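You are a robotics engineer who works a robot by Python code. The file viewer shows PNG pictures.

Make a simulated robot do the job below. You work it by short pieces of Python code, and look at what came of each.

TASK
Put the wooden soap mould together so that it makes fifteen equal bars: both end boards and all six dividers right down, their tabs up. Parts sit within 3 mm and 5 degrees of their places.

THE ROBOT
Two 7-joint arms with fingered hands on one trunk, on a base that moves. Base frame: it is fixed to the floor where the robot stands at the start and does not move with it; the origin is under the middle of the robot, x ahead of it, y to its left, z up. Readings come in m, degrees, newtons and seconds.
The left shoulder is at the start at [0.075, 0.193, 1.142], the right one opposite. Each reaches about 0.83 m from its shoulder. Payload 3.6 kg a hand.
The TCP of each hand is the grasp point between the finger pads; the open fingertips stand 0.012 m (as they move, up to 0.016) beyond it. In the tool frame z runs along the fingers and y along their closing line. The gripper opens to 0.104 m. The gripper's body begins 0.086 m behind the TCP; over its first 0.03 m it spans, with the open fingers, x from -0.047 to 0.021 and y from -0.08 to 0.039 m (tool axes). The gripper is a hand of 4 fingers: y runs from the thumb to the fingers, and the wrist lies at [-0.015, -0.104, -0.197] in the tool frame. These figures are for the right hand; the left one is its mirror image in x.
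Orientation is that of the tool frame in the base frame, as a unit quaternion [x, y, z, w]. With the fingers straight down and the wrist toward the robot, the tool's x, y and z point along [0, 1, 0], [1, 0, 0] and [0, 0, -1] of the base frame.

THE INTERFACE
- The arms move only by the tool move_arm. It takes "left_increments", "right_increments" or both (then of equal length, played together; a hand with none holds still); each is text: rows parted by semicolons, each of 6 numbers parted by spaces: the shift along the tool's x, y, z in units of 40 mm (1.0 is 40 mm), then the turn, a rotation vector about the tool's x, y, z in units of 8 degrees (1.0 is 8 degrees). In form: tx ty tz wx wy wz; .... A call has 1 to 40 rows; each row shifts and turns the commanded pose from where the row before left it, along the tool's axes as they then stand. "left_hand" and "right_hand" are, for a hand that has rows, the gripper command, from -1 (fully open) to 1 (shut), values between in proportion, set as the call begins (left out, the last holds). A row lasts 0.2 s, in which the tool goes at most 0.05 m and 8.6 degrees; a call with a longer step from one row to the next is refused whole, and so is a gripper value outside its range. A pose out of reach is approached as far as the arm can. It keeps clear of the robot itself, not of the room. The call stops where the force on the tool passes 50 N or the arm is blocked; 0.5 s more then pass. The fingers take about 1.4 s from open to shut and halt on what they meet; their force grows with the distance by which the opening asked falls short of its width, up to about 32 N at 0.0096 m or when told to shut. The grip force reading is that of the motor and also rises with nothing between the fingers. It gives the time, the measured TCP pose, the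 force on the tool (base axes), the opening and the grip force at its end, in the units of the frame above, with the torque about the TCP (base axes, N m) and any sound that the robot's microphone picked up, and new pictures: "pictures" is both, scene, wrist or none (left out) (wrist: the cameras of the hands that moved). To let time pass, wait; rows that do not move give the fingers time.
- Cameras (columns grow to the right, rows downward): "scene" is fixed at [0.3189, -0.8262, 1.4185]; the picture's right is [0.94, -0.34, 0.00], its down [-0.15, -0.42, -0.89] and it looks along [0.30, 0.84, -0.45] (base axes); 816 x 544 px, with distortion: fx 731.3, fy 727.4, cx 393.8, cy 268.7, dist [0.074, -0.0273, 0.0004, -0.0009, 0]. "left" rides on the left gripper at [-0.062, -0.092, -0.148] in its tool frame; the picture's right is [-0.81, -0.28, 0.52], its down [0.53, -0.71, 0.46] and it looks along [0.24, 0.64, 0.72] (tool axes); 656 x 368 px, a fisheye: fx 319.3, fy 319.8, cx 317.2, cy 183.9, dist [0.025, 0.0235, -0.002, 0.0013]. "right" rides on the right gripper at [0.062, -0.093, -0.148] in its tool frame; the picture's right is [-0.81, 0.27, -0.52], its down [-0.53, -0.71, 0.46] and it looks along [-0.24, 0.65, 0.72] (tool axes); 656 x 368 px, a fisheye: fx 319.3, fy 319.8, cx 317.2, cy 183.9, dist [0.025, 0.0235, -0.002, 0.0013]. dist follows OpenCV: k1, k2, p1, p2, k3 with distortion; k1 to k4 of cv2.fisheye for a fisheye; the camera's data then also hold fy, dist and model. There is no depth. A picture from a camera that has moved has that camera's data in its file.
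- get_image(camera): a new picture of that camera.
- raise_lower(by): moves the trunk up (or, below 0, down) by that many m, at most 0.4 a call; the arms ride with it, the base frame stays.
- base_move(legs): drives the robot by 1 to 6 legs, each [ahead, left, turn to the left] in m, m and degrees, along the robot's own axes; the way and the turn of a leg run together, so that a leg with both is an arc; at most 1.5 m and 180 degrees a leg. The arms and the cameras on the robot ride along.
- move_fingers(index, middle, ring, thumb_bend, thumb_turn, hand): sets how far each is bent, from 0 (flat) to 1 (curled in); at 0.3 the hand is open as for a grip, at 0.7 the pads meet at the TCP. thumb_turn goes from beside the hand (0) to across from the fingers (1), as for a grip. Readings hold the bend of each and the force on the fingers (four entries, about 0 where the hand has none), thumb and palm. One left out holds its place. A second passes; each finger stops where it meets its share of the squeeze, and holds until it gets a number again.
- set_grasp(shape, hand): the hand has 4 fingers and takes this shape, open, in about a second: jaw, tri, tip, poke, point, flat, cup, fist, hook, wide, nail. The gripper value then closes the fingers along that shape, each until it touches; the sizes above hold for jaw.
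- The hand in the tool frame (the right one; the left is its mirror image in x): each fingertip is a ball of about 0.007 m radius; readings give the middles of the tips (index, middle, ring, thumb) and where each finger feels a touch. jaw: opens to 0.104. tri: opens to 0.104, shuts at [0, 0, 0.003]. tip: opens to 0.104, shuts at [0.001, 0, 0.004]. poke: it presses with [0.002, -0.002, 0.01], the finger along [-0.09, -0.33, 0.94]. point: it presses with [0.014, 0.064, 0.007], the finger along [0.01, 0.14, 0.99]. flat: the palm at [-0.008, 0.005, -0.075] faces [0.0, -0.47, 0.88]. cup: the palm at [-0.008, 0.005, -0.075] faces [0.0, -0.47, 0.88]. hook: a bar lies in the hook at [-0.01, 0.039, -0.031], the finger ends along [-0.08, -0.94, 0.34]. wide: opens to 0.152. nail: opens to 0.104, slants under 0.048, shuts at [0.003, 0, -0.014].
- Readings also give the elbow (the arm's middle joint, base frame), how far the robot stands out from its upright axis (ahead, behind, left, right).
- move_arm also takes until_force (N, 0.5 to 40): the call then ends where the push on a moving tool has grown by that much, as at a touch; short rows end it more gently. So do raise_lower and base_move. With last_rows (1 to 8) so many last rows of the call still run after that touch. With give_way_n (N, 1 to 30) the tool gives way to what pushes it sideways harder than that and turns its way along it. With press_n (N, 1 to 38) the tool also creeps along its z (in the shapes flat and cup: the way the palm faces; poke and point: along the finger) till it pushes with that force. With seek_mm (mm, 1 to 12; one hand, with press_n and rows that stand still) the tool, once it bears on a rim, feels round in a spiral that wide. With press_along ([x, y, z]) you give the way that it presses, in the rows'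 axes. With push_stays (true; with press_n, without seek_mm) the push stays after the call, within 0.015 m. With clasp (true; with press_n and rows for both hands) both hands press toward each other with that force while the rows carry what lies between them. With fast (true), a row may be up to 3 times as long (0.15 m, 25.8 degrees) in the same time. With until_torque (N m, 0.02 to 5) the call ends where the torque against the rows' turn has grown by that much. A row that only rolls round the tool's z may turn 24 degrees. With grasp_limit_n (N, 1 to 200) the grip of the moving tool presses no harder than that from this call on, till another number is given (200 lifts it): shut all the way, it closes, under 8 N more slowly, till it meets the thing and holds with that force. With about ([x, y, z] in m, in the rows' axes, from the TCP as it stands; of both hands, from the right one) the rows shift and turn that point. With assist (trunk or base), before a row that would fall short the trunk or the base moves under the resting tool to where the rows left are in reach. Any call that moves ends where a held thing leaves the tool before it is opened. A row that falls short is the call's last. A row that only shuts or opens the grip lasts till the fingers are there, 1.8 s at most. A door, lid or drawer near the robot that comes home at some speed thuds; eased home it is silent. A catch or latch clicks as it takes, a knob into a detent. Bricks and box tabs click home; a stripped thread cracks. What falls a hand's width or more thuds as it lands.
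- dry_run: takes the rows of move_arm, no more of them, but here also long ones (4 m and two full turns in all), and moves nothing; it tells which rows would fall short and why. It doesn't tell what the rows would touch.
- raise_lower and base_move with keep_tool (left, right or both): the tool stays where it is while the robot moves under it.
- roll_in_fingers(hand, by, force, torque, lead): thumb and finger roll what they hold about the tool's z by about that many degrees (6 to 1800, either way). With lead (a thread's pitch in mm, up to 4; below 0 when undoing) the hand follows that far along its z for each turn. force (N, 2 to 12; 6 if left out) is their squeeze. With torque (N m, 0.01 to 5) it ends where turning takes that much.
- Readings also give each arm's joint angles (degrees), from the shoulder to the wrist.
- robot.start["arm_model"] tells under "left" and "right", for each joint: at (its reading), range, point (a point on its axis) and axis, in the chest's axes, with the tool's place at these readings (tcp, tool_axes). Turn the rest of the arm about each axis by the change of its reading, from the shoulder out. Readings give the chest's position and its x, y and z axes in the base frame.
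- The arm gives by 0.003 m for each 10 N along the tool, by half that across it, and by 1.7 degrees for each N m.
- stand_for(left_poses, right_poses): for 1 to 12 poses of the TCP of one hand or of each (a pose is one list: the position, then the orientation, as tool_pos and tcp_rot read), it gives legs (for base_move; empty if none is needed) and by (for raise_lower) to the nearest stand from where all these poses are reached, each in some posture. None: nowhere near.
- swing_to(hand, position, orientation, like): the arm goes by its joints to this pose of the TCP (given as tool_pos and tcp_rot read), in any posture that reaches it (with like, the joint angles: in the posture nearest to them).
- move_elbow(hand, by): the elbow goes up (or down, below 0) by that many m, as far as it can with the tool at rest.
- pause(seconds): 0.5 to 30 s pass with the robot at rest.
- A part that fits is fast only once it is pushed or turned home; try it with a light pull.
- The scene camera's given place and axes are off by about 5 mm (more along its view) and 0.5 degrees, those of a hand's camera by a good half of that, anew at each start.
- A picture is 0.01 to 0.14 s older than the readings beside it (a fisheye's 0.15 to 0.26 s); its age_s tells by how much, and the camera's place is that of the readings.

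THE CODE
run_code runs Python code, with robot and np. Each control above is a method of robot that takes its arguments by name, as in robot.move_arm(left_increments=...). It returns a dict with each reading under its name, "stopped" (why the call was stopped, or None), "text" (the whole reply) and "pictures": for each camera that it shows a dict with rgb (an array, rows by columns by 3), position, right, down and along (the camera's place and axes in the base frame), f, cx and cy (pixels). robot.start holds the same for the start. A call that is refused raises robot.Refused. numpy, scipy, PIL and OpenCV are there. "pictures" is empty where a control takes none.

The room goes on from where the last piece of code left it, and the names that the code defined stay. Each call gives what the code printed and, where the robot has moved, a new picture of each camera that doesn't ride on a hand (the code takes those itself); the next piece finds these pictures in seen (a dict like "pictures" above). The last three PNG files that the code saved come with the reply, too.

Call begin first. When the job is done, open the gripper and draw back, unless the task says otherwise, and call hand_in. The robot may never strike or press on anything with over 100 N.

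Request:
begin()

```text
The code runs in /workdir/runs/start0.
clock: 0.0
left_tool_pos: [0.5218, 0.2301, 1.1302]
left_tcp_rot: [0.707, 0.707, 0.0, 0.0]
left_force: [0.4, 0.2, -0.3]
left_moment: [-0.03, -0.04, 0.0]
left_width: 0.1038
left_gripper_force: 0.1
left_shape: jaw
left_bend: [0.3, 0.3, 0.3, 0.3, 0.97]
left_finger forces: [0.1, 0.0, 0.0, 0.0, 0.0, 0.0]
left_fingertips: [[-0.0062, 0.0588, 0.0032], [0.0107, 0.0587, 0.0043], [0.0279, 0.0596, -0.0006], [0.0001, -0.0588, 0.0019]]
left_joint angles: [105.8, 44.2, -31.4, 109.9, 60.8, -115.2, 40.6]
left_elbow: [0.3099, 0.3998, 1.1107]
right_tool_pos: [0.4397, -0.2049, 1.213]
right_tcp_rot: [0.707, 0.707, -0.001, 0.0]
right_force: [0.5, 0.2, 1.5]
right_moment: [0.0, 0.0, 0.02]
right_width: 0.1035
right_gripper_force: 0.1
right_shape: jaw
right_bend: [0.3, 0.3, 0.3, 0.3, 0.97]
right_finger forces: [0.0, 0.0, 0.1, 0.1, 0.0, 0.0]
right_fingertips: [[0.0063, 0.0585, 0.0035], [-0.0105, 0.0594, 0.0038], [-0.0285, 0.0587, -0.0001], [-0.0006, -0.0579, 0.0025]]
right_joint angles: [22.3, 131.4, 43.2, 114.5, 112.8, -70.7, 50.0]
right_elbow: [0.124, -0.4138, 1.3568]
trunk travel left (down, up): [-0.375, 0.161]
robot x, y, heading: [-0.0006, 0.0003, -0.1]
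stands out: [0.598, 0.266, 0.478, 0.491]
chest position: [0.0583, 0.0007, 1.1516]
chest axes: [[0.8653, 0.0, -0.5013], [0.0, 1.0, 0.0], [0.5013, 0.0, 0.8653]]
at 0 s; pictures: scene
```

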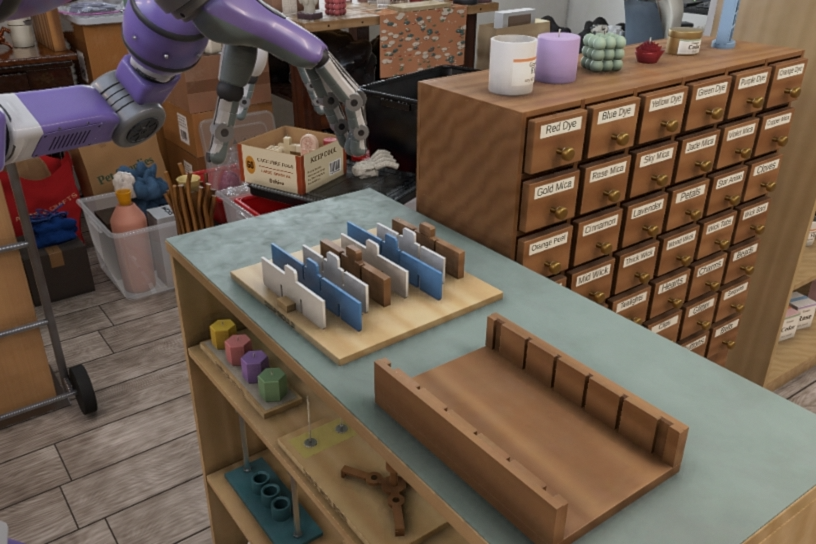

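```python
from PIL import Image
import cv2
print(robot.start.keys())
print(robot.start['arm_model'])
s=robot.start['pictures']['scene']
print({k:v for k,v in s.items() if k!='rgb'})
Image.fromarray(s['rgb']).crop((210,190,530,400)).resize((1600,1050),Image.LANCZOS).save('a.png')
l=robot.get_image(camera='left'); r=robot.get_image(camera='right')
print(l.keys())
for n,x in (('left',l),('right',r)):
    p=x['pictures'][n]
    print({k:v for k,v in p.items() if k!='rgb'})
    Image.fromarray(p['rgb']).resize((1312,736),Image.LANCZOS).save(n+'.png')
```

```text
dict_keys(['stopped', 'text', 'clock', 'left_tool_pos', 'left_tcp_rot', 'left_force', 'left_moment', 'left_width', 'left_gripper_force', 'left_shape', 'left_bend', 'left_finger forces', 'left_fingertips', 'left_joint angles', 'left_elbow', 'right_tool_pos', 'right_tcp_rot', 'right_force', 'right_moment', 'right_width', 'right_gripper_force', 'right_shape', 'right_bend', 'right_finger forces', 'right_fingertips', 'right_joint angles', 'right_elbow', 'trunk travel left (down, up)', 'robot x, y, heading', 'stands out', 'chest position', 'chest axes', 'pictures', 'arm_model'])
{'left': {'at': [105.77, 44.16, -31.44, 109.9, 60.79, -115.17, 40.6], 'range': [[-66.0, 170.0], [-23.0, 147.0], [-147.0, 147.0], [2.0, 144.0], [-164.0, 164.0], [-115.0, 115.0], [-172.0, 172.0]], 'point': [[0.02, 0.1246, 0.0], [0.02, 0.1926, 0.0], [0.0846, 0.2578, 0.0182], [0.2388, 0.3991, 0.0876], [0.2475, 0.3602, 0.1757], [0.2232, 0.2448, 0.3321], [0.2739, 0.2448, 0.3107]], 'axis': [[0.0, -1.0, 0.0], [-0.2717, 0.0, 0.9624], [-0.6904, -0.6967, -0.1949], [0.7138, -0.612, -0.3405], [0.1241, 0.589, -0.7985], [-0.2534, -0.7593, -0.5994], [-0.9211, -0.0001, 0.3894]], 'slides': [False, False, False, False, False, False, False], 'tcp': [0.4124, 0.2298, 0.2138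], 'tool_axes': [[0.0, 1.0, 0.0001], [0.8653, 0.0, 0.5012], [0.5012, 0.0001, -0.8653]]}, 'right': {'at': [22.29, 131.44, 43.24, 114.45, 112.78, -70.72, 50.0], 'range': [[-66.0, 170.0], [-23.0, 147.0], [-147.0, 147.0], [2.0, 144.0], [-164.0, 164.0], [-115.0, 115.0], [-172.0, 172.0]], 'point': [[0.02, -0.1246, 0.0], [0.02, -0.1926, 0.0], [-0.0035, -0.2628, 0.0573], [-0.0444, -0.4133, 0.213], [0.0046, -0.3611, 0.278], [0.1104, -0.2195, 0.3623], [0.161, -0.2195, 0.3409]], 'axis': [[0.0, -1.0, 0.0], [-0.9253, 0.0, -0.3793], [-0.2511, -0.7496, 0.6124], [-0.841, 0.4822, 0.2455], [0.5402, 0.723, 0.4305], [0.2978, -0.6428, 0.7058], [0.9213, -0.0002, -0.3889]], 'slides': [False, False, False, False, False, False, False], 'tcp': [0.2997, -0.2045, 0.2441], 'tool_axes': [[0.0002, 1.0, -0.0001], [0.865, -0.0001, 0.5017], [0.5017, -0.0002, -0.865]]}}
{'position': array([ 0.3189, -0.8262,  1.4185]), 'right': array([ 0.9417, -0.3365,  0.    ]), 'down': array([-0.1516, -0.4243, -0.8928]), 'along': array([ 0.3004,  0.8407, -0.4505]), 'f': 731.3, 'cx': 393.8, 'cy': 268.7, 'fy': 727.4, 'dist': array([ 0.074 , -0.0273,  0.0004, -0.0009,  0.    ]), 'model': 'radial', 'age_s': 0.045}
dict_keys(['stopped', 'text', 'taken', 'pictures'])
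{'position': array([0.4296, 0.1681, 1.278 ]), 'right': array([-0.2747, -0.8109, -0.5167]), 'down': array([-0.7136,  0.532 , -0.4557]), 'along': array([ 0.6444,  0.2436, -0.7248]), 'f': 319.3, 'cx': 317.2, 'cy': 183.9, 'fy': 319.8, 'dist': array([ 0.025 ,  0.0235, -0.002 ,  0.0013]), 'model': 'fisheye', 'age_s': 0.18}
{'position': array([ 0.3457, -0.1414,  1.3607]), 'right': array([ 0.2749, -0.8104,  0.5174]), 'down': array([-0.7129, -0.5329, -0.4559]), 'along': array([ 0.6451, -0.2435, -0.7242]), 'f': 319.3, 'cx': 317.2, 'cy': 183.9, 'fy': 319.8, 'dist': array([ 0.025 ,  0.0235, -0.002 ,  0.0013]), 'model': 'fisheye', 'age_s': 0.241}
at 0 s; pictures: a.png, left.png, right.png
```

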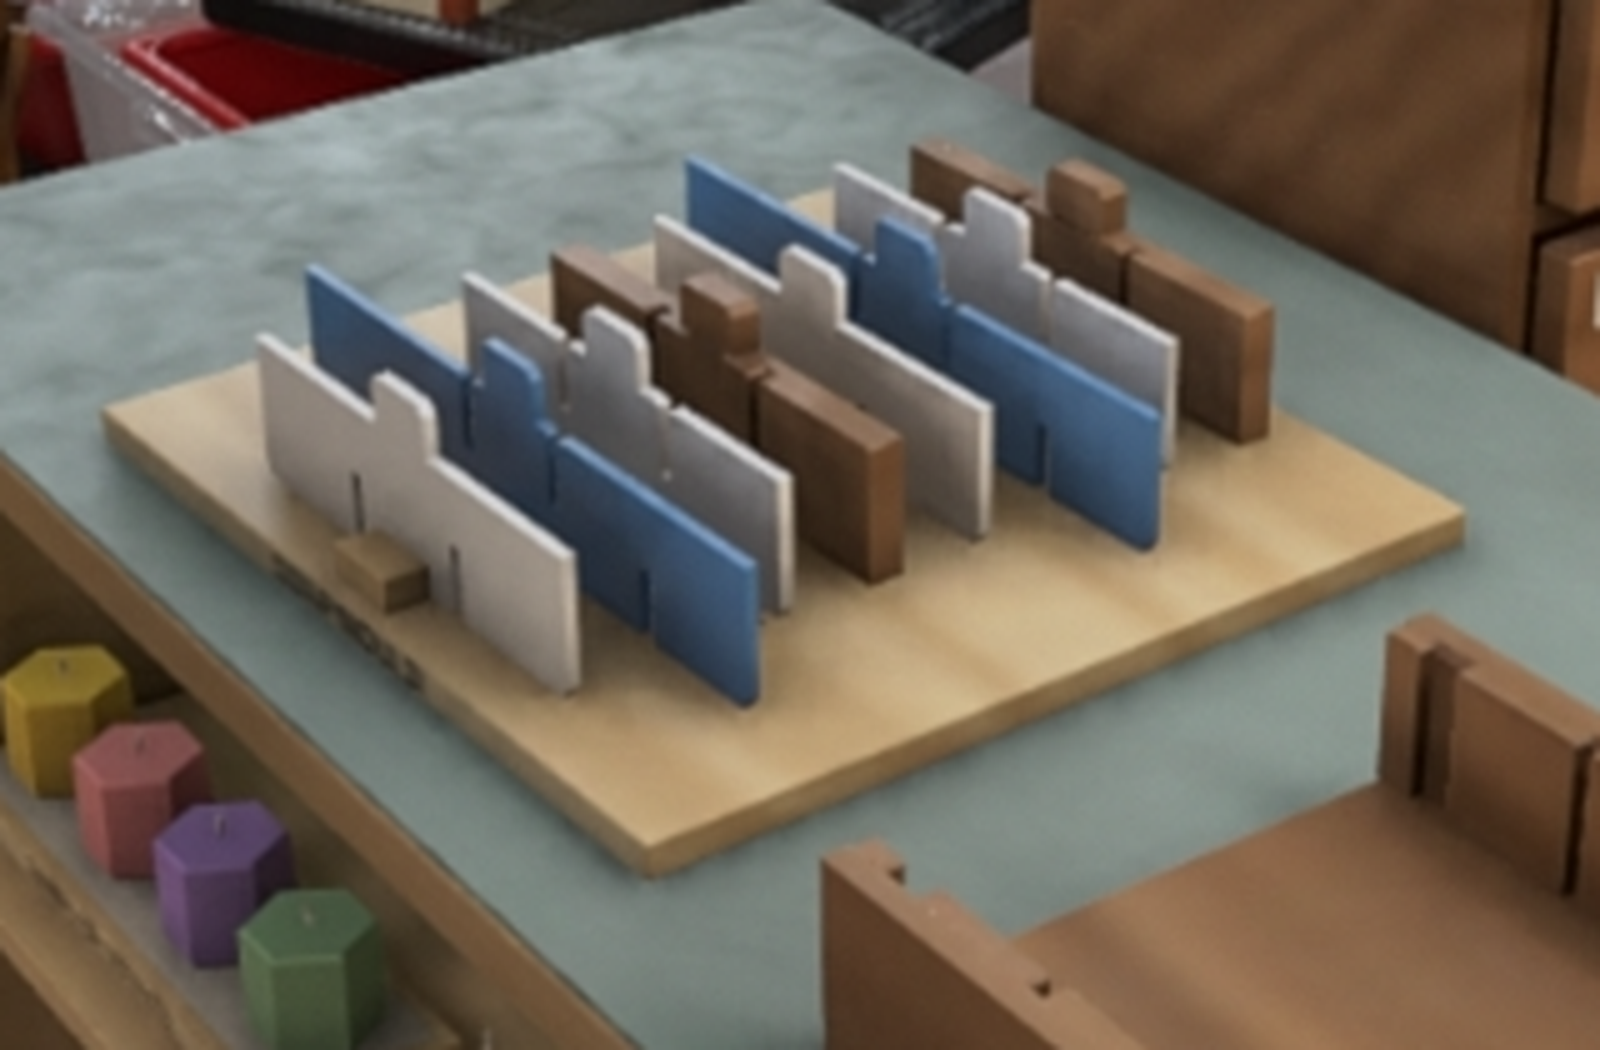

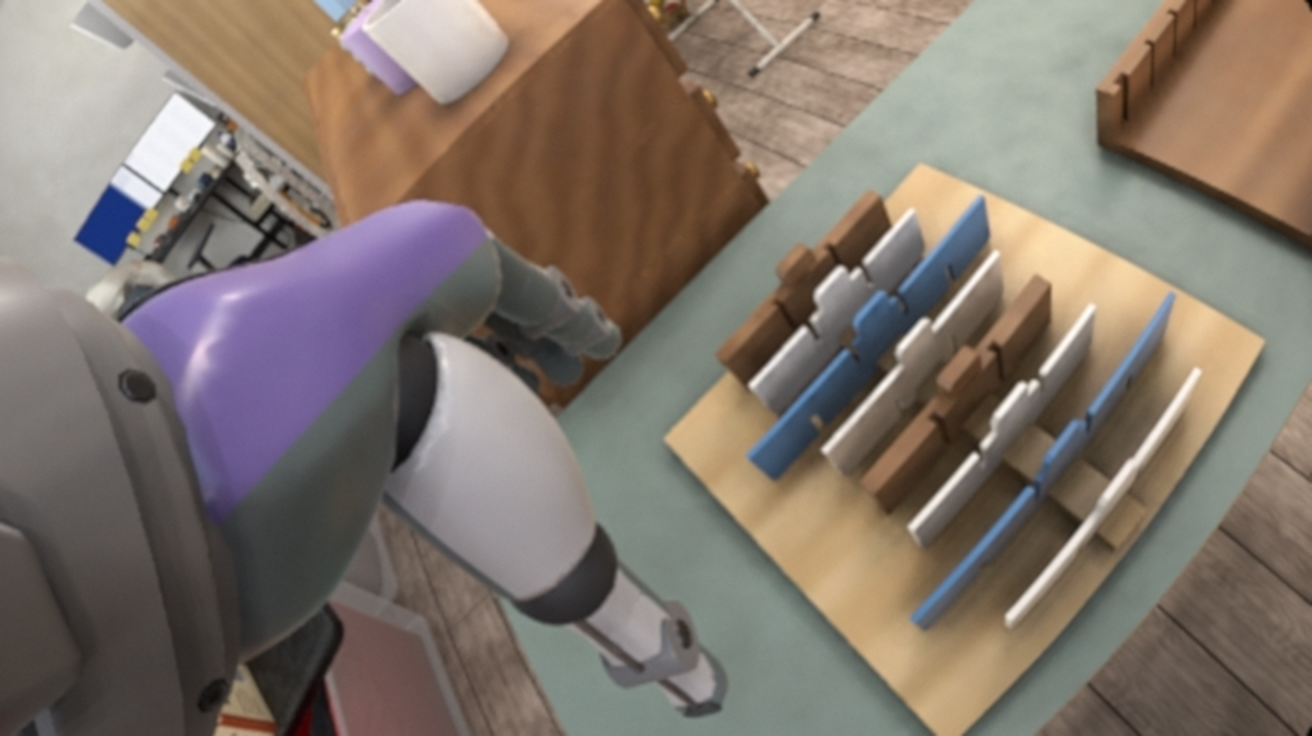

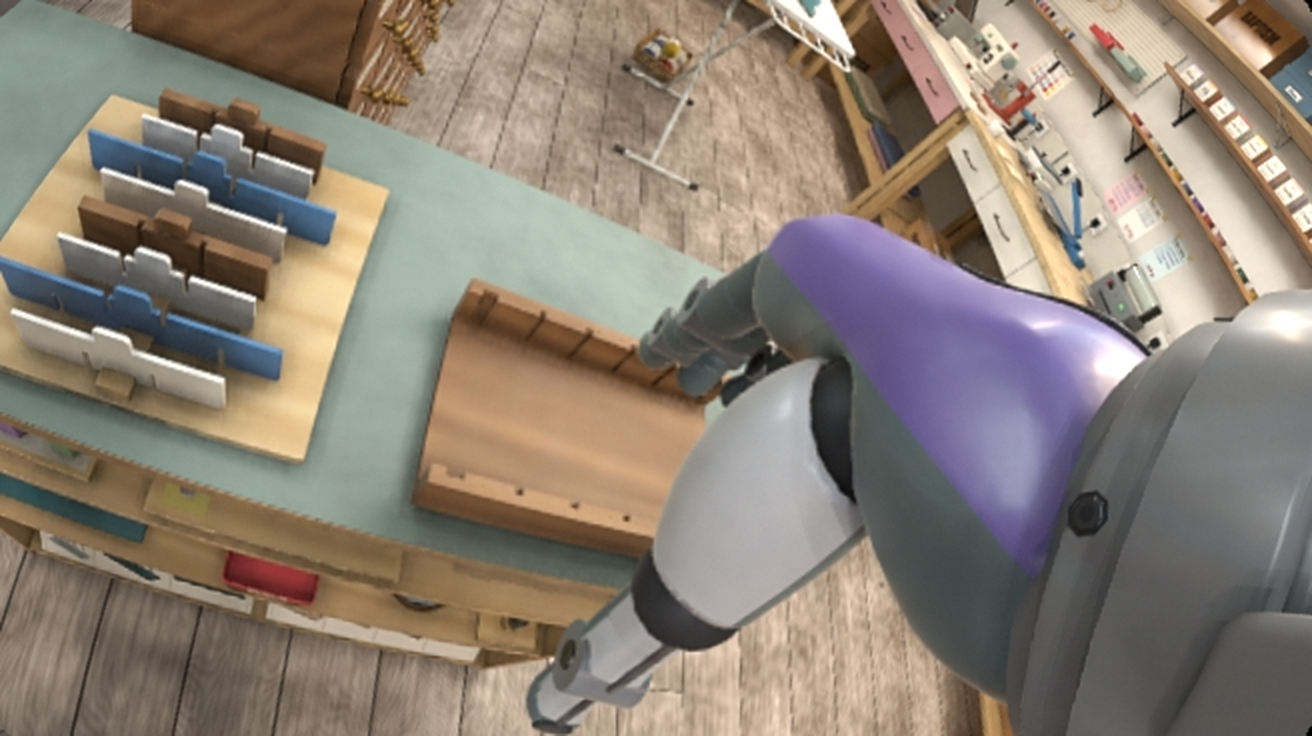

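```python
import time
from scipy.spatial.transform import Rotation as Rot
np.set_printoptions(precision=4,suppress=True,linewidth=160)
def camR(c):
    R=np.array([c['right'],c['down'],c['along']],float)
    U,S,Vt=np.linalg.svd(R); return U@Vt
def Kof(c): return np.array([[c['f'],0,c['cx']],[0,c['fy'],c['cy']],[0,0,1.]])
def proj(c,P):
    P=np.atleast_2d(np.array(P,float))
    q=(P-c['position'])@camR(c).T
    if c['model']=='fisheye':
        r=np.hypot(q[:,0],q[:,1]); th=np.arctan2(r,q[:,2]); k=c['dist']
        td=th*(1+k[0]*th**2+k[1]*th**4+k[2]*th**6+k[3]*th**8)
        s=td/np.maximum(r,1e-12)
        return np.c_[c['f']*q[:,0]*s+c['cx'],c['fy']*q[:,1]*s+c['cy']]
    x=q[:,0]/q[:,2];y=q[:,1]/q[:,2];k1,k2,p1,p2,k3=c['dist'];r2=x*x+y*y
    d=1+k1*r2+k2*r2**2+k3*r2**3
    return np.c_[c['f']*(x*d+2*p1*x*y+p2*(r2+2*x*x))+c['cx'],c['fy']*(y*d+p1*(r2+2*y*y)+2*p2*x*y)+c['cy']]
def ray(c,uv):
    u,v=uv
    if c['model']=='fisheye':
        x=(u-c['cx'])/c['f'];y=(v-c['cy'])/c['fy'];td=np.hypot(x,y);th=td;k=c['dist']
        for i in range(20):
            f=th*(1+k[0]*th**2+k[1]*th**4+k[2]*th**6+k[3]*th**8)-td
            th-=f/(1+3*k[0]*th**2+5*k[1]*th**4+7*k[2]*th**6+9*k[3]*th**8)
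        d=np.array([x/max(td,1e-12)*np.sin(th),y/max(td,1e-12)*np.sin(th),np.cos(th)])
    else:
        p=cv2.undistortPoints(np.array([[[u,v]]],float),Kof(c),np.array(c['dist']))[0,0]
        d=np.array([p[0],p[1],1.]);d/=np.linalg.norm(d)
    return camR(c).T@d
def onz(c,uv,z):
    d=ray(c,uv);return c['position']+d*(z-c['position'][2])/d[2]
def tri(obs):
    A=np.zeros((3,3));b=np.zeros(3)
    for c,uv in obs:
        d=ray(c,uv);M=np.eye(3)-np.outer(d,d);A+=M;b+=M@c['position']
    P=np.linalg.solve(A,b)
    return P,[np.round(proj(c,P)[0]-uv,1) for c,uv in obs]
def crop(c,box,sc,name,grid=True):
    im=Image.fromarray(c['rgb']).crop(box);im=im.resize((int(im.width*sc),int(im.height*sc)),Image.BICUBIC)
    im.save(name)
S0=s;L0=l['pictures']['left'];R0=r['pictures']['right']
crop(S0,(360,300,700,544),4.5,'a.png')
crop(R0,(0,30,360,300),4.5,'b.png')
crop(L0,(320,0,656,368),4,'c.png')
```

```text
at 0 s; pictures: a.png, b.png, c.png
```

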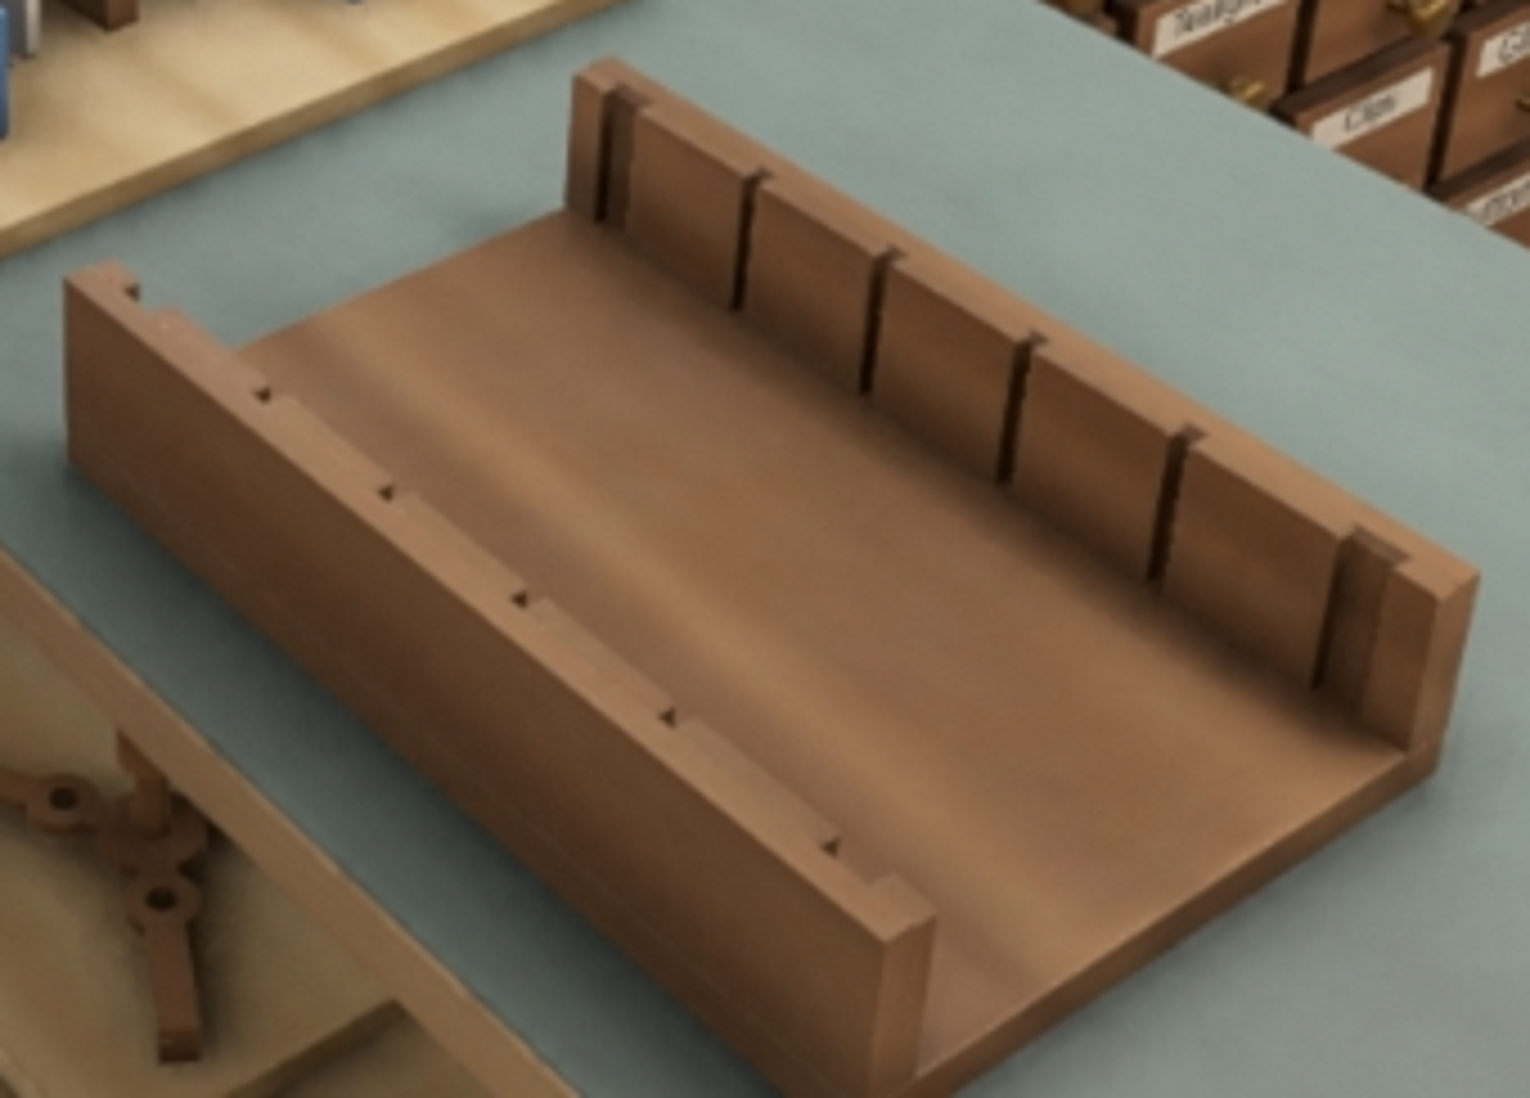

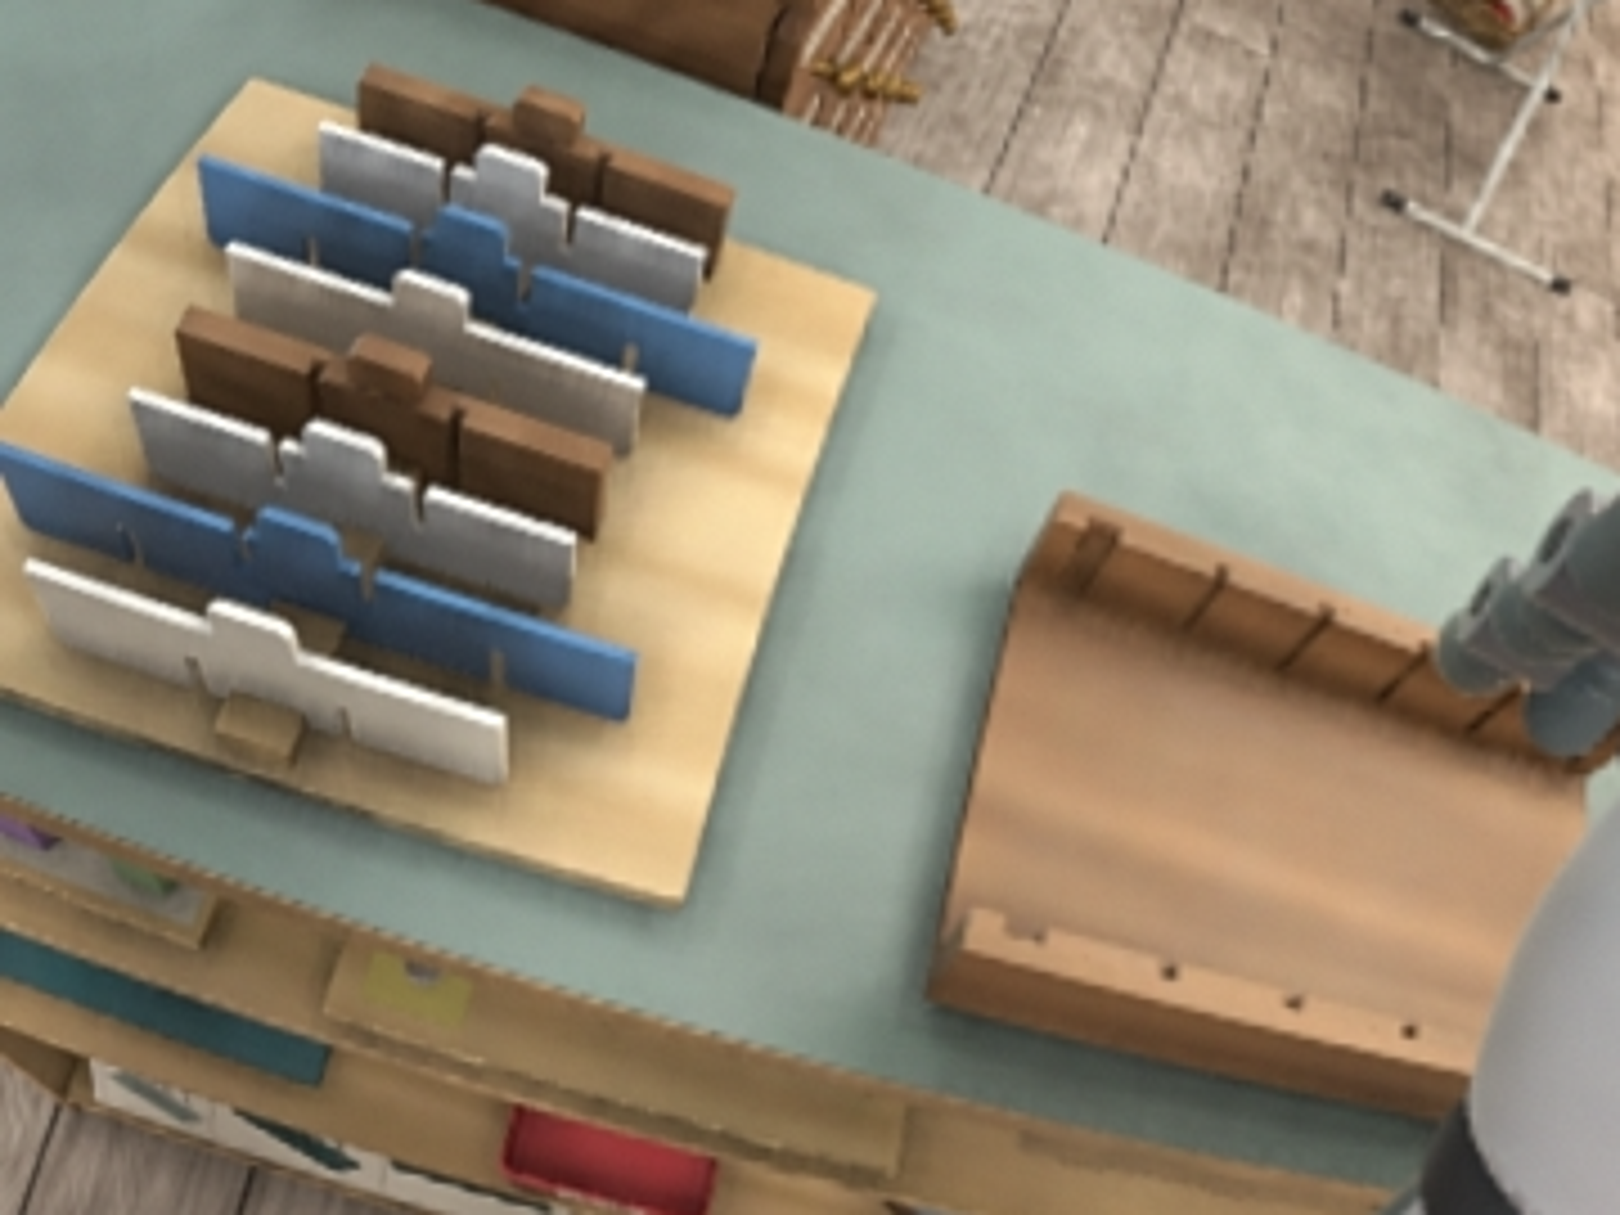

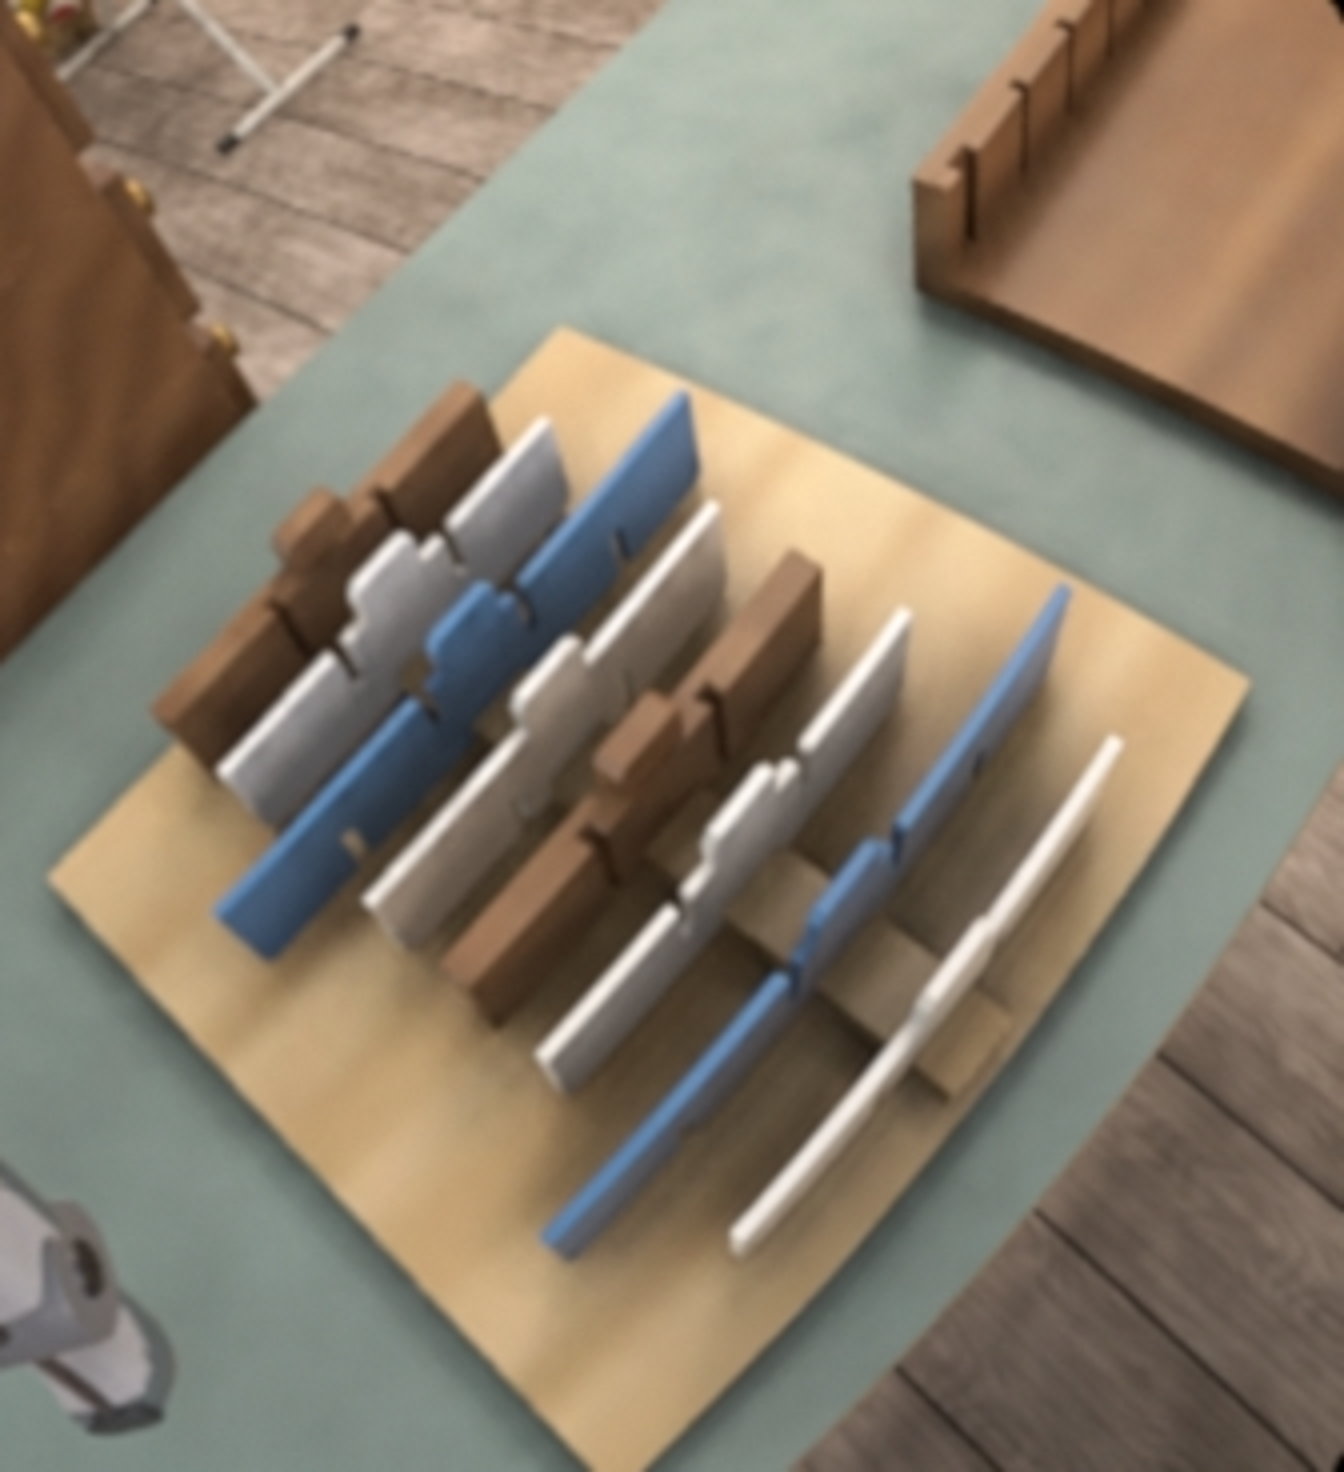

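```python
def cv(box,sc): return lambda X,Y:(X/sc+box[0]-0.5,Y/sc+box[1]-0.5)
sa=cv((210,190),5);sb=cv((360,300),4.5);rr=cv((0,30),4.5);ll=cv((320,0),4)
T={
'rack near right top':[(S0,sa(648,848)),(R0,rr(684,895)),(L0,ll(1250,684))],
'rack far right top':[(S0,sa(1464,510)),(R0,rr(877,292)),(L0,ll(560,325))],
'rack far left':[(R0,rr(253,77)),(L0,ll(46,876))],
'white1 R top':[(S0,sa(570,551)),(R0,rr(505,720)),(L0,ll(1116,738))],
'white1 L top':[(S0,sa(262,338)),(R0,rr(28,564)),(L0,ll(736,1243))],
'blue1 R':[(S0,sa(750,560)),(R0,rr(636,657)),(L0,ll(1065,587))],
'blue1 L':[(S0,sa(311,266)),(L0,ll(546,1240))],
'grey1 R':[(S0,sa(785,472)),(R0,rr(574,537)),(L0,ll(905,610))],
'grey1 L':[(S0,sa(468,274)),(R0,rr(132,392)),(L0,ll(541,1055))],
'brown1 R':[(S0,sa(885,440)),(R0,rr(610,462)),(L0,ll(808,558))],
'brown1 L':[(S0,sa(567,250)),(R0,rr(183,318)),(L0,ll(452,978))],
'white2 R':[(S0,sa(985,404)),(R0,rr(642,380)),(L0,ll(714,504))],
'white2 L':[(S0,sa(660,216)),(R0,rr(230,245)),(L0,ll(367,902))],
'blue2 R':[(S0,sa(1155,408)),(R0,rr(755,343)),(L0,ll(684,393))],
'blue2 L':[(S0,sa(690,158)),(R0,rr(200,158)),(L0,ll(217,912))],
'grey2 R':[(S0,sa(1172,337)),(R0,rr(703,250)),(L0,ll(545,420))],
'grey2 L':[(S0,sa(840,165)),(R0,rr(322,125)),(L0,ll(222,770))],
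'brown2 R':[(S0,sa(1258,308)),(R0,rr(731,195)),(L0,ll(470,386))],
'brown2 L':[(S0,sa(924,146)),(R0,rr(366,72)),(L0,ll(158,716))],
'white1 tab':[(S0,sa(405,385)),(R0,rr(252,612)),(L0,ll(955,962))],
'mould far left outer top':[(S0,sb(613,57)),(R0,rr(1066,491)),(L0,ll(913,178))],
'mould far left inner top':[(S0,sb(573,74)),(R0,rr(1055,516)),(L0,ll(948,190))],
'mould near left outer top':[(S0,sb(64,278)),(R0,rr(960,946))],
'mould near left inner top':[(S0,sb(117,258)),(R0,rr(975,908))],
'mould far left floor':[(S0,sb(566,208)),(R0,rr(1022,580)),(L0,ll(950,285))],
}
P0={}
for k,o in T.items():
    P0[k],e=tri(o);print(k,P0[k],e)
```

```text
rack near right top [ 0.5106 -0.0798  0.8995] [array([-1.7,  2.9]), array([-0.8, -3.4]), array([ 1.9, -1.2])]
rack far right top [0.7825 0.0073 0.9003] [array([-2. ,  3.5]), array([ 0.5, -3.2]), array([ 0.9, -0.5])]
rack far left [0.6944 0.2969 0.8907] [array([ 1.3, -1.7]), array([1.3, 2.3])]
white1 R top [ 0.5109 -0.0085  0.9461] [array([-1.8,  3.8]), array([-0.6, -5.3]), array([ 3. , -0.8])]
white1 L top [0.4598 0.1482 0.9453] [array([-1.3,  3.3]), array([-0.7, -5.5]), array([ 3.4, -0. ])]
blue1 R [ 0.5535 -0.029   0.946 ] [array([-2. ,  3.9]), array([-0.2, -5.1]), array([ 2.6, -0.8])]
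blue1 L [0.4849 0.1912 0.9513] [array([-0.2,  0. ]), array([-0.1, -0.2])]
grey1 R [0.5765 0.0133 0.9466] [array([-2. ,  3.9]), array([-0.1, -5.1]), array([ 2.4, -0.8])]
grey1 L [0.5259 0.1682 0.9471] [array([-1.4,  3.2]), array([ 0.2, -5.6]), array([3.2, 0.8])]
brown1 R [0.6088 0.0233 0.9453] [array([-2. ,  4.2]), array([-0.3, -5.1]), array([ 2.4, -1. ])]
brown1 L [0.559  0.179  0.9453] [array([-1.7,  3.2]), array([ 0.3, -5.2]), array([2.6, 0.2])]
white2 R [0.6425 0.0345 0.9463] [array([-2. ,  3.6]), array([ 0.2, -4.1]), array([ 1.4, -0.9])]
white2 L [0.5916 0.1896 0.9474] [array([-1.9,  3.2]), array([ 0.5, -5. ]), array([2.2, 0.1])]
blue2 R [0.6849 0.0138 0.9466] [array([-2.6,  4.3]), array([ 0.4, -4.2]), array([ 1.1, -1.3])]
blue2 L [0.6133 0.2303 0.9481] [array([-1.9,  3. ]), array([ 1. , -4.8]), array([2.1, 0.6])]
grey2 R [0.7083 0.0561 0.9462] [array([-2.4,  3.9]), array([ 0.6, -3.6]), array([ 0.7, -1.2])]
grey2 L [0.6573 0.2097 0.9471] [array([-2.1,  3.2]), array([ 1.1, -4.6]), array([1.7, 0.2])]
brown2 R [0.7408 0.0668 0.9455] [array([-2.4,  3.9]), array([ 0.6, -3.5]), array([ 0.5, -1.1])]
brown2 L [0.6908 0.2207 0.9453] [array([-1.7,  2.9]), array([ 0.9, -3.9]), array([1.4, 0.3])]
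white1 tab [0.4859 0.0701 0.962 ] [array([-1.4,  3.6]), array([-0.7, -5.6]), array([ 3.4, -0.5])]
mould far left outer top [ 0.7069 -0.1148  0.9465] [array([-2.4,  4.3]), array([ 0.2, -3.7]), array([ 1.1, -1.2])]
mould far left inner top [ 0.6931 -0.1179  0.9466] [array([-2.3,  3.5]), array([ 0.6, -3.2]), array([ 0.8, -0.7])]
mould near left outer top [ 0.526  -0.1683  0.9507] [array([-3.3,  1.9]), array([ 1.6, -2.7])]
mould near left inner top [ 0.5399 -0.1667  0.952 ] [array([-3.9,  2.3]), array([ 1.9, -3.1])]
mould far left floor [ 0.6926 -0.1187  0.902 ] [array([-2.7,  3.9]), array([ 0.1, -2.9]), array([ 0.5, -1.5])]
at 0 s; pictures: none, as the robot has not moved
```

```python
R_DOWN=np.array([[0,1,0],[1,0,0],[0,0,-1.]]).T
def Rz(a): return Rot.from_euler('z',a,degrees=True).as_matrix()
def Ryaw(a): return Rz(a)@R_DOWN
def quat(R): return [float(x) for x in Rot.from_matrix(R).as_quat()]
ST=dict(robot.start)
def upd(res):
    for k,v in res.items():
        if k!='pictures': ST[k]=v
    return res
def pose(h): return np.array(ST[h+'_tool_pos'],float),Rot.from_quat(ST[h+'_tcp_rot']).as_matrix()
def rows_between(p0,R0_,p1,R1,step=0.03,ang=6.,n=None):
    rv=Rot.from_matrix(R0_.T@R1).as_rotvec()
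    if n is None: n=max(1,int(np.ceil(np.linalg.norm(p1-p0)/step-1e-9)),int(np.ceil(np.degrees(np.linalg.norm(rv))/ang-1e-9)))
    out=[];R=R0_.copy()
    for i in range(n):
        t=R.T@((p1-p0)/n)/0.04;w=np.degrees(rv/n)/8
        out.append(np.r_[t,w]);R=R@Rot.from_rotvec(rv/n).as_matrix()
    return out
def txt(rows): return '; '.join(' '.join('%.5f'%x for x in r) for r in rows)
poses=[[0.486,0.07,0.955]+quat(Ryaw(18)),[0.716,0.144,0.955]+quat(Ryaw(18)),[0.716,0.144,1.04]+quat(Ryaw(18)),[0.486,0.07,1.04]+quat(Ryaw(18)),
 [0.625,-0.165,0.955]+quat(Ryaw(106.5)),[0.69,-0.38,0.955]+quat(Ryaw(106.5)),[0.69,-0.38,1.04]+quat(Ryaw(106.5)),[0.625,-0.165,1.04]+quat(Ryaw(106.5)),[0.68,-0.265,0.955]+quat(Ryaw(16.5))]
print(robot.stand_for(right_poses=poses)['text'])
for p in poses:
    print(p[:3],robot.stand_for(right_poses=[p])['text'])
for nm,uv in dict(tabfrontL=(167,239),tabfrontR=(507,544),tabfarL=(370,189),farR=(816,412)).items(): print(nm,onz(S0,uv,0.888))
```

```text
legs: [[0.15, -0.15, 0.0], [0.0, 0.0, 30.0]]
by: 0.0
[0.486, 0.07, 0.955] legs: []
by: 0.0
[0.716, 0.144, 0.955] legs: [[0.075, 0.075, 0.0], [0.0, 0.0, 15.0]]
by: 0.0
[0.716, 0.144, 1.04] legs: [[0.075, 0.075, 0.0], [0.0, 0.0, 15.0]]
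by: 0.0
[0.486, 0.07, 1.04] legs: []
by: 0.0
[0.625, -0.165, 0.955] legs: [[0.15, 0.0, 0.0]]
by: 0.0
[0.69, -0.38, 0.955] legs: [[0.225, -0.225, 0.0]]
by: 0.0
[0.69, -0.38, 1.04] legs: [[0.225, -0.225, 0.0]]
by: 0.0
[0.625, -0.165, 1.04] legs: [[0.15, 0.0, 0.0]]
by: 0.0
[0.68, -0.265, 0.955] legs: [[0.075, 0.0, 0.0]]
by: 0.0
tabfrontL [0.3403 0.4049 0.888 ]
tabfrontR [ 0.5812 -0.3999  0.888 ]
tabfarL [0.7496 0.5243 0.888 ]
farR [ 1.0036 -0.3414  0.888 ]
at 0 s; pictures: scene
```

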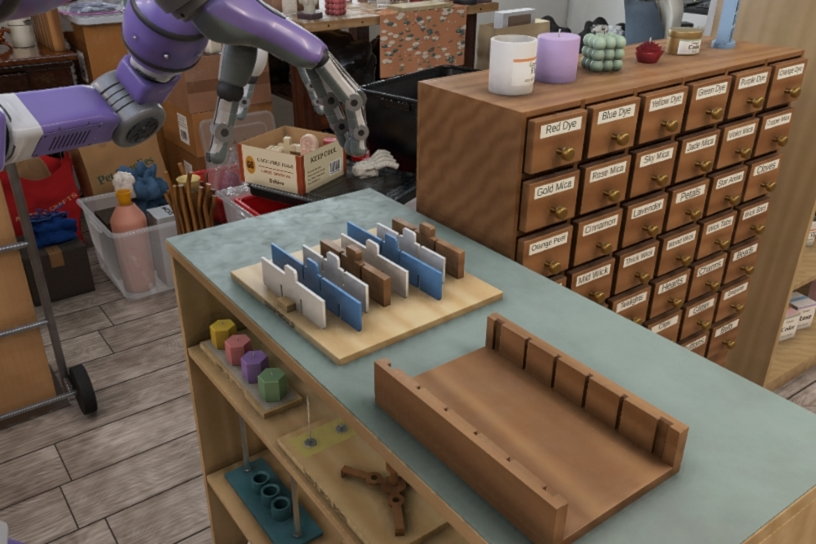

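```python
from scipy.optimize import least_squares
AM=robot.start['arm_model']
def fk_chest(h,q):
    m=AM[h];R=np.eye(3);t=np.zeros(3);pts=[]
    for i in range(7):
        a=np.array(m['axis'][i]);a/=np.linalg.norm(a);p=np.array(m['point'][i])
        pts.append(R@p+t)
        Ri=Rot.from_rotvec(a*np.radians(q[i]-m['at'][i])).as_matrix()
        t=R@(p-Ri@p)+t;R=R@Ri
    return R@np.array(m['tcp'])+t,R@np.array(m['tool_axes']).T,pts
C0p=np.array(robot.start['chest position']);C0R=np.array(robot.start['chest axes']).T
def ik(h,p,R,cp,cR,q0=None,tries=6):
    rg=np.array(AM[h]['range']);best=None;rng=np.random.default_rng(0)
    pc=cR.T@(p-cp);Rc=cR.T@R
    def f(q):
        pp,RR,_=fk_chest(h,q)
        mid=(q-rg.mean(1))/((rg[:,1]-rg[:,0])/2)
        return np.r_[(pp-pc)*1000,np.degrees(Rot.from_matrix(Rc.T@RR).as_rotvec())*3,0.5*mid**4]
    for k in range(tries):
        q=np.clip(np.array(q0 if q0 is not None else AM[h]['at']),rg[:,0]+1,rg[:,1]-1) if k==0 else rng.uniform(rg[:,0],rg[:,1])*0.7+0.3*rg.mean(1)
        s_=least_squares(f,q,bounds=(rg[:,0],rg[:,1]),max_nfev=60)
        if best is None or s_.cost<best.cost: best=s_
    return best.x,np.linalg.norm(best.fun[:6])
t0=time.time()
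for (bx,by,bh,dz) in [(0.15,-0.15,30,0),(0.15,-0.1,17,0),(0.15,-0.1,17,0.1),(0.17,-0.16,17,0.0)]:
    print(bx,by,bh,dz)
    cp=Rz(bh)@C0p+[bx,by,dz];cR=Rz(bh)@C0R
    for p in [poses[i] for i in (0,1,4,5,8)]:
        q,e=ik('right',np.array(p[:3]),Rot.from_quat(p[3:]).as_matrix(),cp,cR,tries=2)
        print('  ',p[:3],np.round(q),round(e,1))
print(time.time()-t0)
```

```text
0.15 -0.15 30 0
   [0.486, 0.07, 0.955] [ 140.   13. -104.  129.   70.  -93.  128.] 0.0
   [0.716, 0.144, 0.955] [123.  19. -92.  83.  56. -81.  79.] 0.0
   [0.625, -0.165, 0.955] [-11. 101.  38. 118. 124. -57. -52.] 0.0
   [0.69, -0.38, 0.955] [ 73. 101. -50.  90. -45.  82.  90.] 0.0
   [0.68, -0.265, 0.955] [ 62. 108. -39. 137.  63. -54.  64.] 0.0
0.15 -0.1 17 0
   [0.486, 0.07, 0.955] [135.   9. -99. 130.  66. -94. 121.] 0.0
   [0.716, 0.144, 0.955] [119.   9. -86.  80.  53. -81.  72.] 0.0
   [0.625, -0.165, 0.955] [115.  69. -81. 110. -62.  70. 128.] 0.0
   [0.69, -0.38, 0.955] [118.  79. -85.  78. -54.  93.  91.] 0.0
   [0.68, -0.265, 0.955] [ 12. 101.  15. 129.  66. -55.  55.] 0.0
0.15 -0.1 17 0.1
   [0.486, 0.07, 0.955] [ 114.    9. -105.  127.   44. -100.  119.] 0.0
   [0.716, 0.144, 0.955] [107.   8. -88.  78.  42. -75.  74.] 0.0
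   [0.625, -0.165, 0.955] [ 98.  67. -80. 108. -70.  61. 121.] 0.0
   [0.69, -0.38, 0.955] [100.  77. -82.  75. -54.  82.  81.] 0.0
   [0.68, -0.265, 0.955] [ 73.  83. -59. 127.  46. -56.  55.] 0.0
0.17 -0.16 17 0.0
   [0.486, 0.07, 0.955] [ 138.   -3. -100.  119.   69.  -91.  122.] 0.0
   [0.716, 0.144, 0.955] [119.  -3. -87.  69.  53. -80.  72.] 0.0
   [0.625, -0.165, 0.955] [119.  62. -86. 114. -66.  64. 138.] 0.0
   [0.69, -0.38, 0.955] [113.  80. -80.  91. -55.  86. 101.] 0.0
   [0.68, -0.265, 0.955] [ -4. 113.  29. 135.  61. -55.  73.] 0.0
7.4111247062683105
at 0 s; pictures: none, as the robot has not moved
```

```python
def move(h,rows,**kw):
    res=None
    for i in range(0,len(rows),40):
        res=upd(robot.move_arm(**{h+'_increments':txt(rows[i:i+40])},**kw))
        if res['stopped']: print('STOPPED:',res['stopped']);break
    return res
def goto(h,p,R,step=0.03,ang=6.,**kw):
    p0,R0_=pose(h)
    return move(h,rows_between(p0,R0_,np.array(p,float),R,step,ang),**kw)
def dry(h,p,R):
    p0,R0_=pose(h)
    return robot.dry_run(**{h+'_increments':txt(rows_between(p0,R0_,np.array(p,float),R)[:40])})['text']
PICS=[]
def snap(cam,name=None,sc=2):
    c=dict(robot.get_image(camera=cam)['pictures'][cam]);c['cam']=cam
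    if cam!='scene': c['tp'],c['tR']=pose(cam)
    c['st']={k:v for k,v in ST.items() if k not in('pictures','arm_model','text')}
    c['id']=len(PICS);PICS.append(c)
    if name: Image.fromarray(c['rgb']).resize((int(c['rgb'].shape[1]*sc),int(c['rgb'].shape[0]*sc)),Image.BICUBIC).save(name)
    return c
def Ry(a): return Rot.from_euler('y',a,degrees=True).as_matrix()
def Rx(a): return Rot.from_euler('x',a,degrees=True).as_matrix()
tp=[0.36,-0.25,1.15];tR=Ry(32)@R_DOWN
print(dry('right',tp,tR))
```

```text
every row is in reach
right fingertips at the last pose, as now bent (base frame): [[0.408, -0.243, 1.116], [0.408, -0.26, 1.115], [0.41, -0.277, 1.118], [0.309, -0.249, 1.179]]
at 0 s; pictures: scene
```

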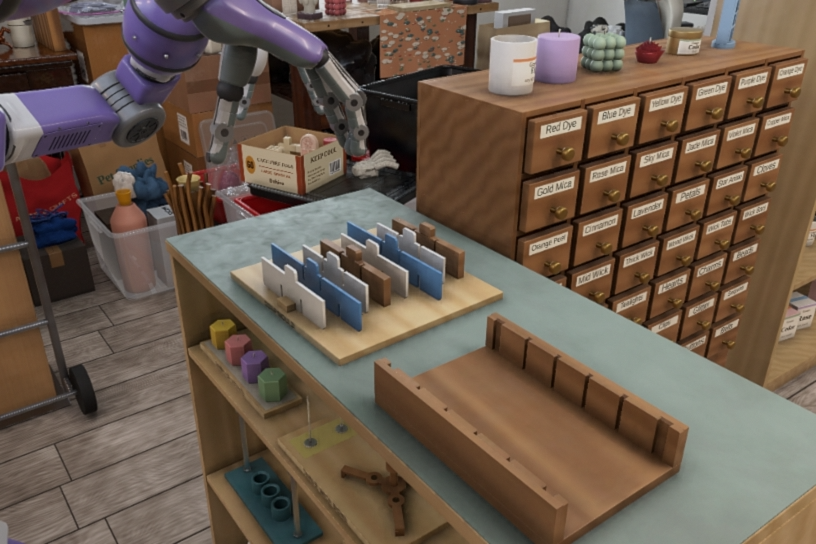

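```python
res=goto('right',tp,tR);print(res['text'])
c=snap('right','a.png')
```

```text
clock: 1.6
left_tool_pos: [0.5218, 0.2299, 1.1302]
left_tcp_rot: [0.707, 0.707, 0.0, 0.0]
left_force: [-0.2, -0.1, 0.8]
left_moment: [0.0, -0.03, 0.01]
left_width: 0.1038
left_gripper_force: 0.1
left_shape: jaw
left_bend: [0.3, 0.3, 0.3, 0.3, 0.97]
left_finger forces: [0.1, 0.0, 0.1, 0.0, 0.0, 0.0]
left_fingertips: [[-0.0062, 0.0588, 0.0032], [0.0107, 0.0587, 0.0043], [0.0279, 0.0596, -0.0006], [0.0001, -0.0588, 0.0019]]
left_joint angles: [105.8, 44.2, -31.4, 109.9, 60.8, -115.2, 40.6]
left_elbow: [0.3099, 0.3998, 1.1107]
right_tool_pos: [0.3589, -0.2502, 1.1494]
right_tcp_rot: [0.68, 0.68, -0.192, -0.195]
right_force: [-0.3, 0.1, 0.1]
right_moment: [0.02, -0.01, 0.01]
right_width: 0.1035
right_gripper_force: 0.0
right_shape: jaw
right_bend: [0.3, 0.3, 0.3, 0.3, 0.97]
right_finger forces: [0.0, 0.0, 0.0, 0.0, 0.0, 0.0]
right_fingertips: [[0.0063, 0.0585, 0.0035], [-0.0105, 0.0594, 0.0038], [-0.0285, 0.0587, -0.0001], [-0.0006, -0.0579, 0.0025]]
right_joint angles: [18.0, 127.1, 37.3, 111.9, 128.3, -89.5, 39.7]
right_elbow: [0.1415, -0.4315, 1.3331]
right joints allow a turn about the tool's z of: [70.0, -110.0]
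trunk travel left (down, up): [-0.375, 0.161]
robot x, y, heading: [-0.0006, 0.0003, -0.1]
stands out: [0.598, 0.266, 0.478, 0.51]
chest position: [0.0584, 0.0005, 1.1516]
chest axes: [[0.8653, 0.0001, -0.5013], [0.0, 1.0, 0.0002], [0.5013, -0.0002, 0.8653]]
at 2 s; pictures: scene, a.png
```

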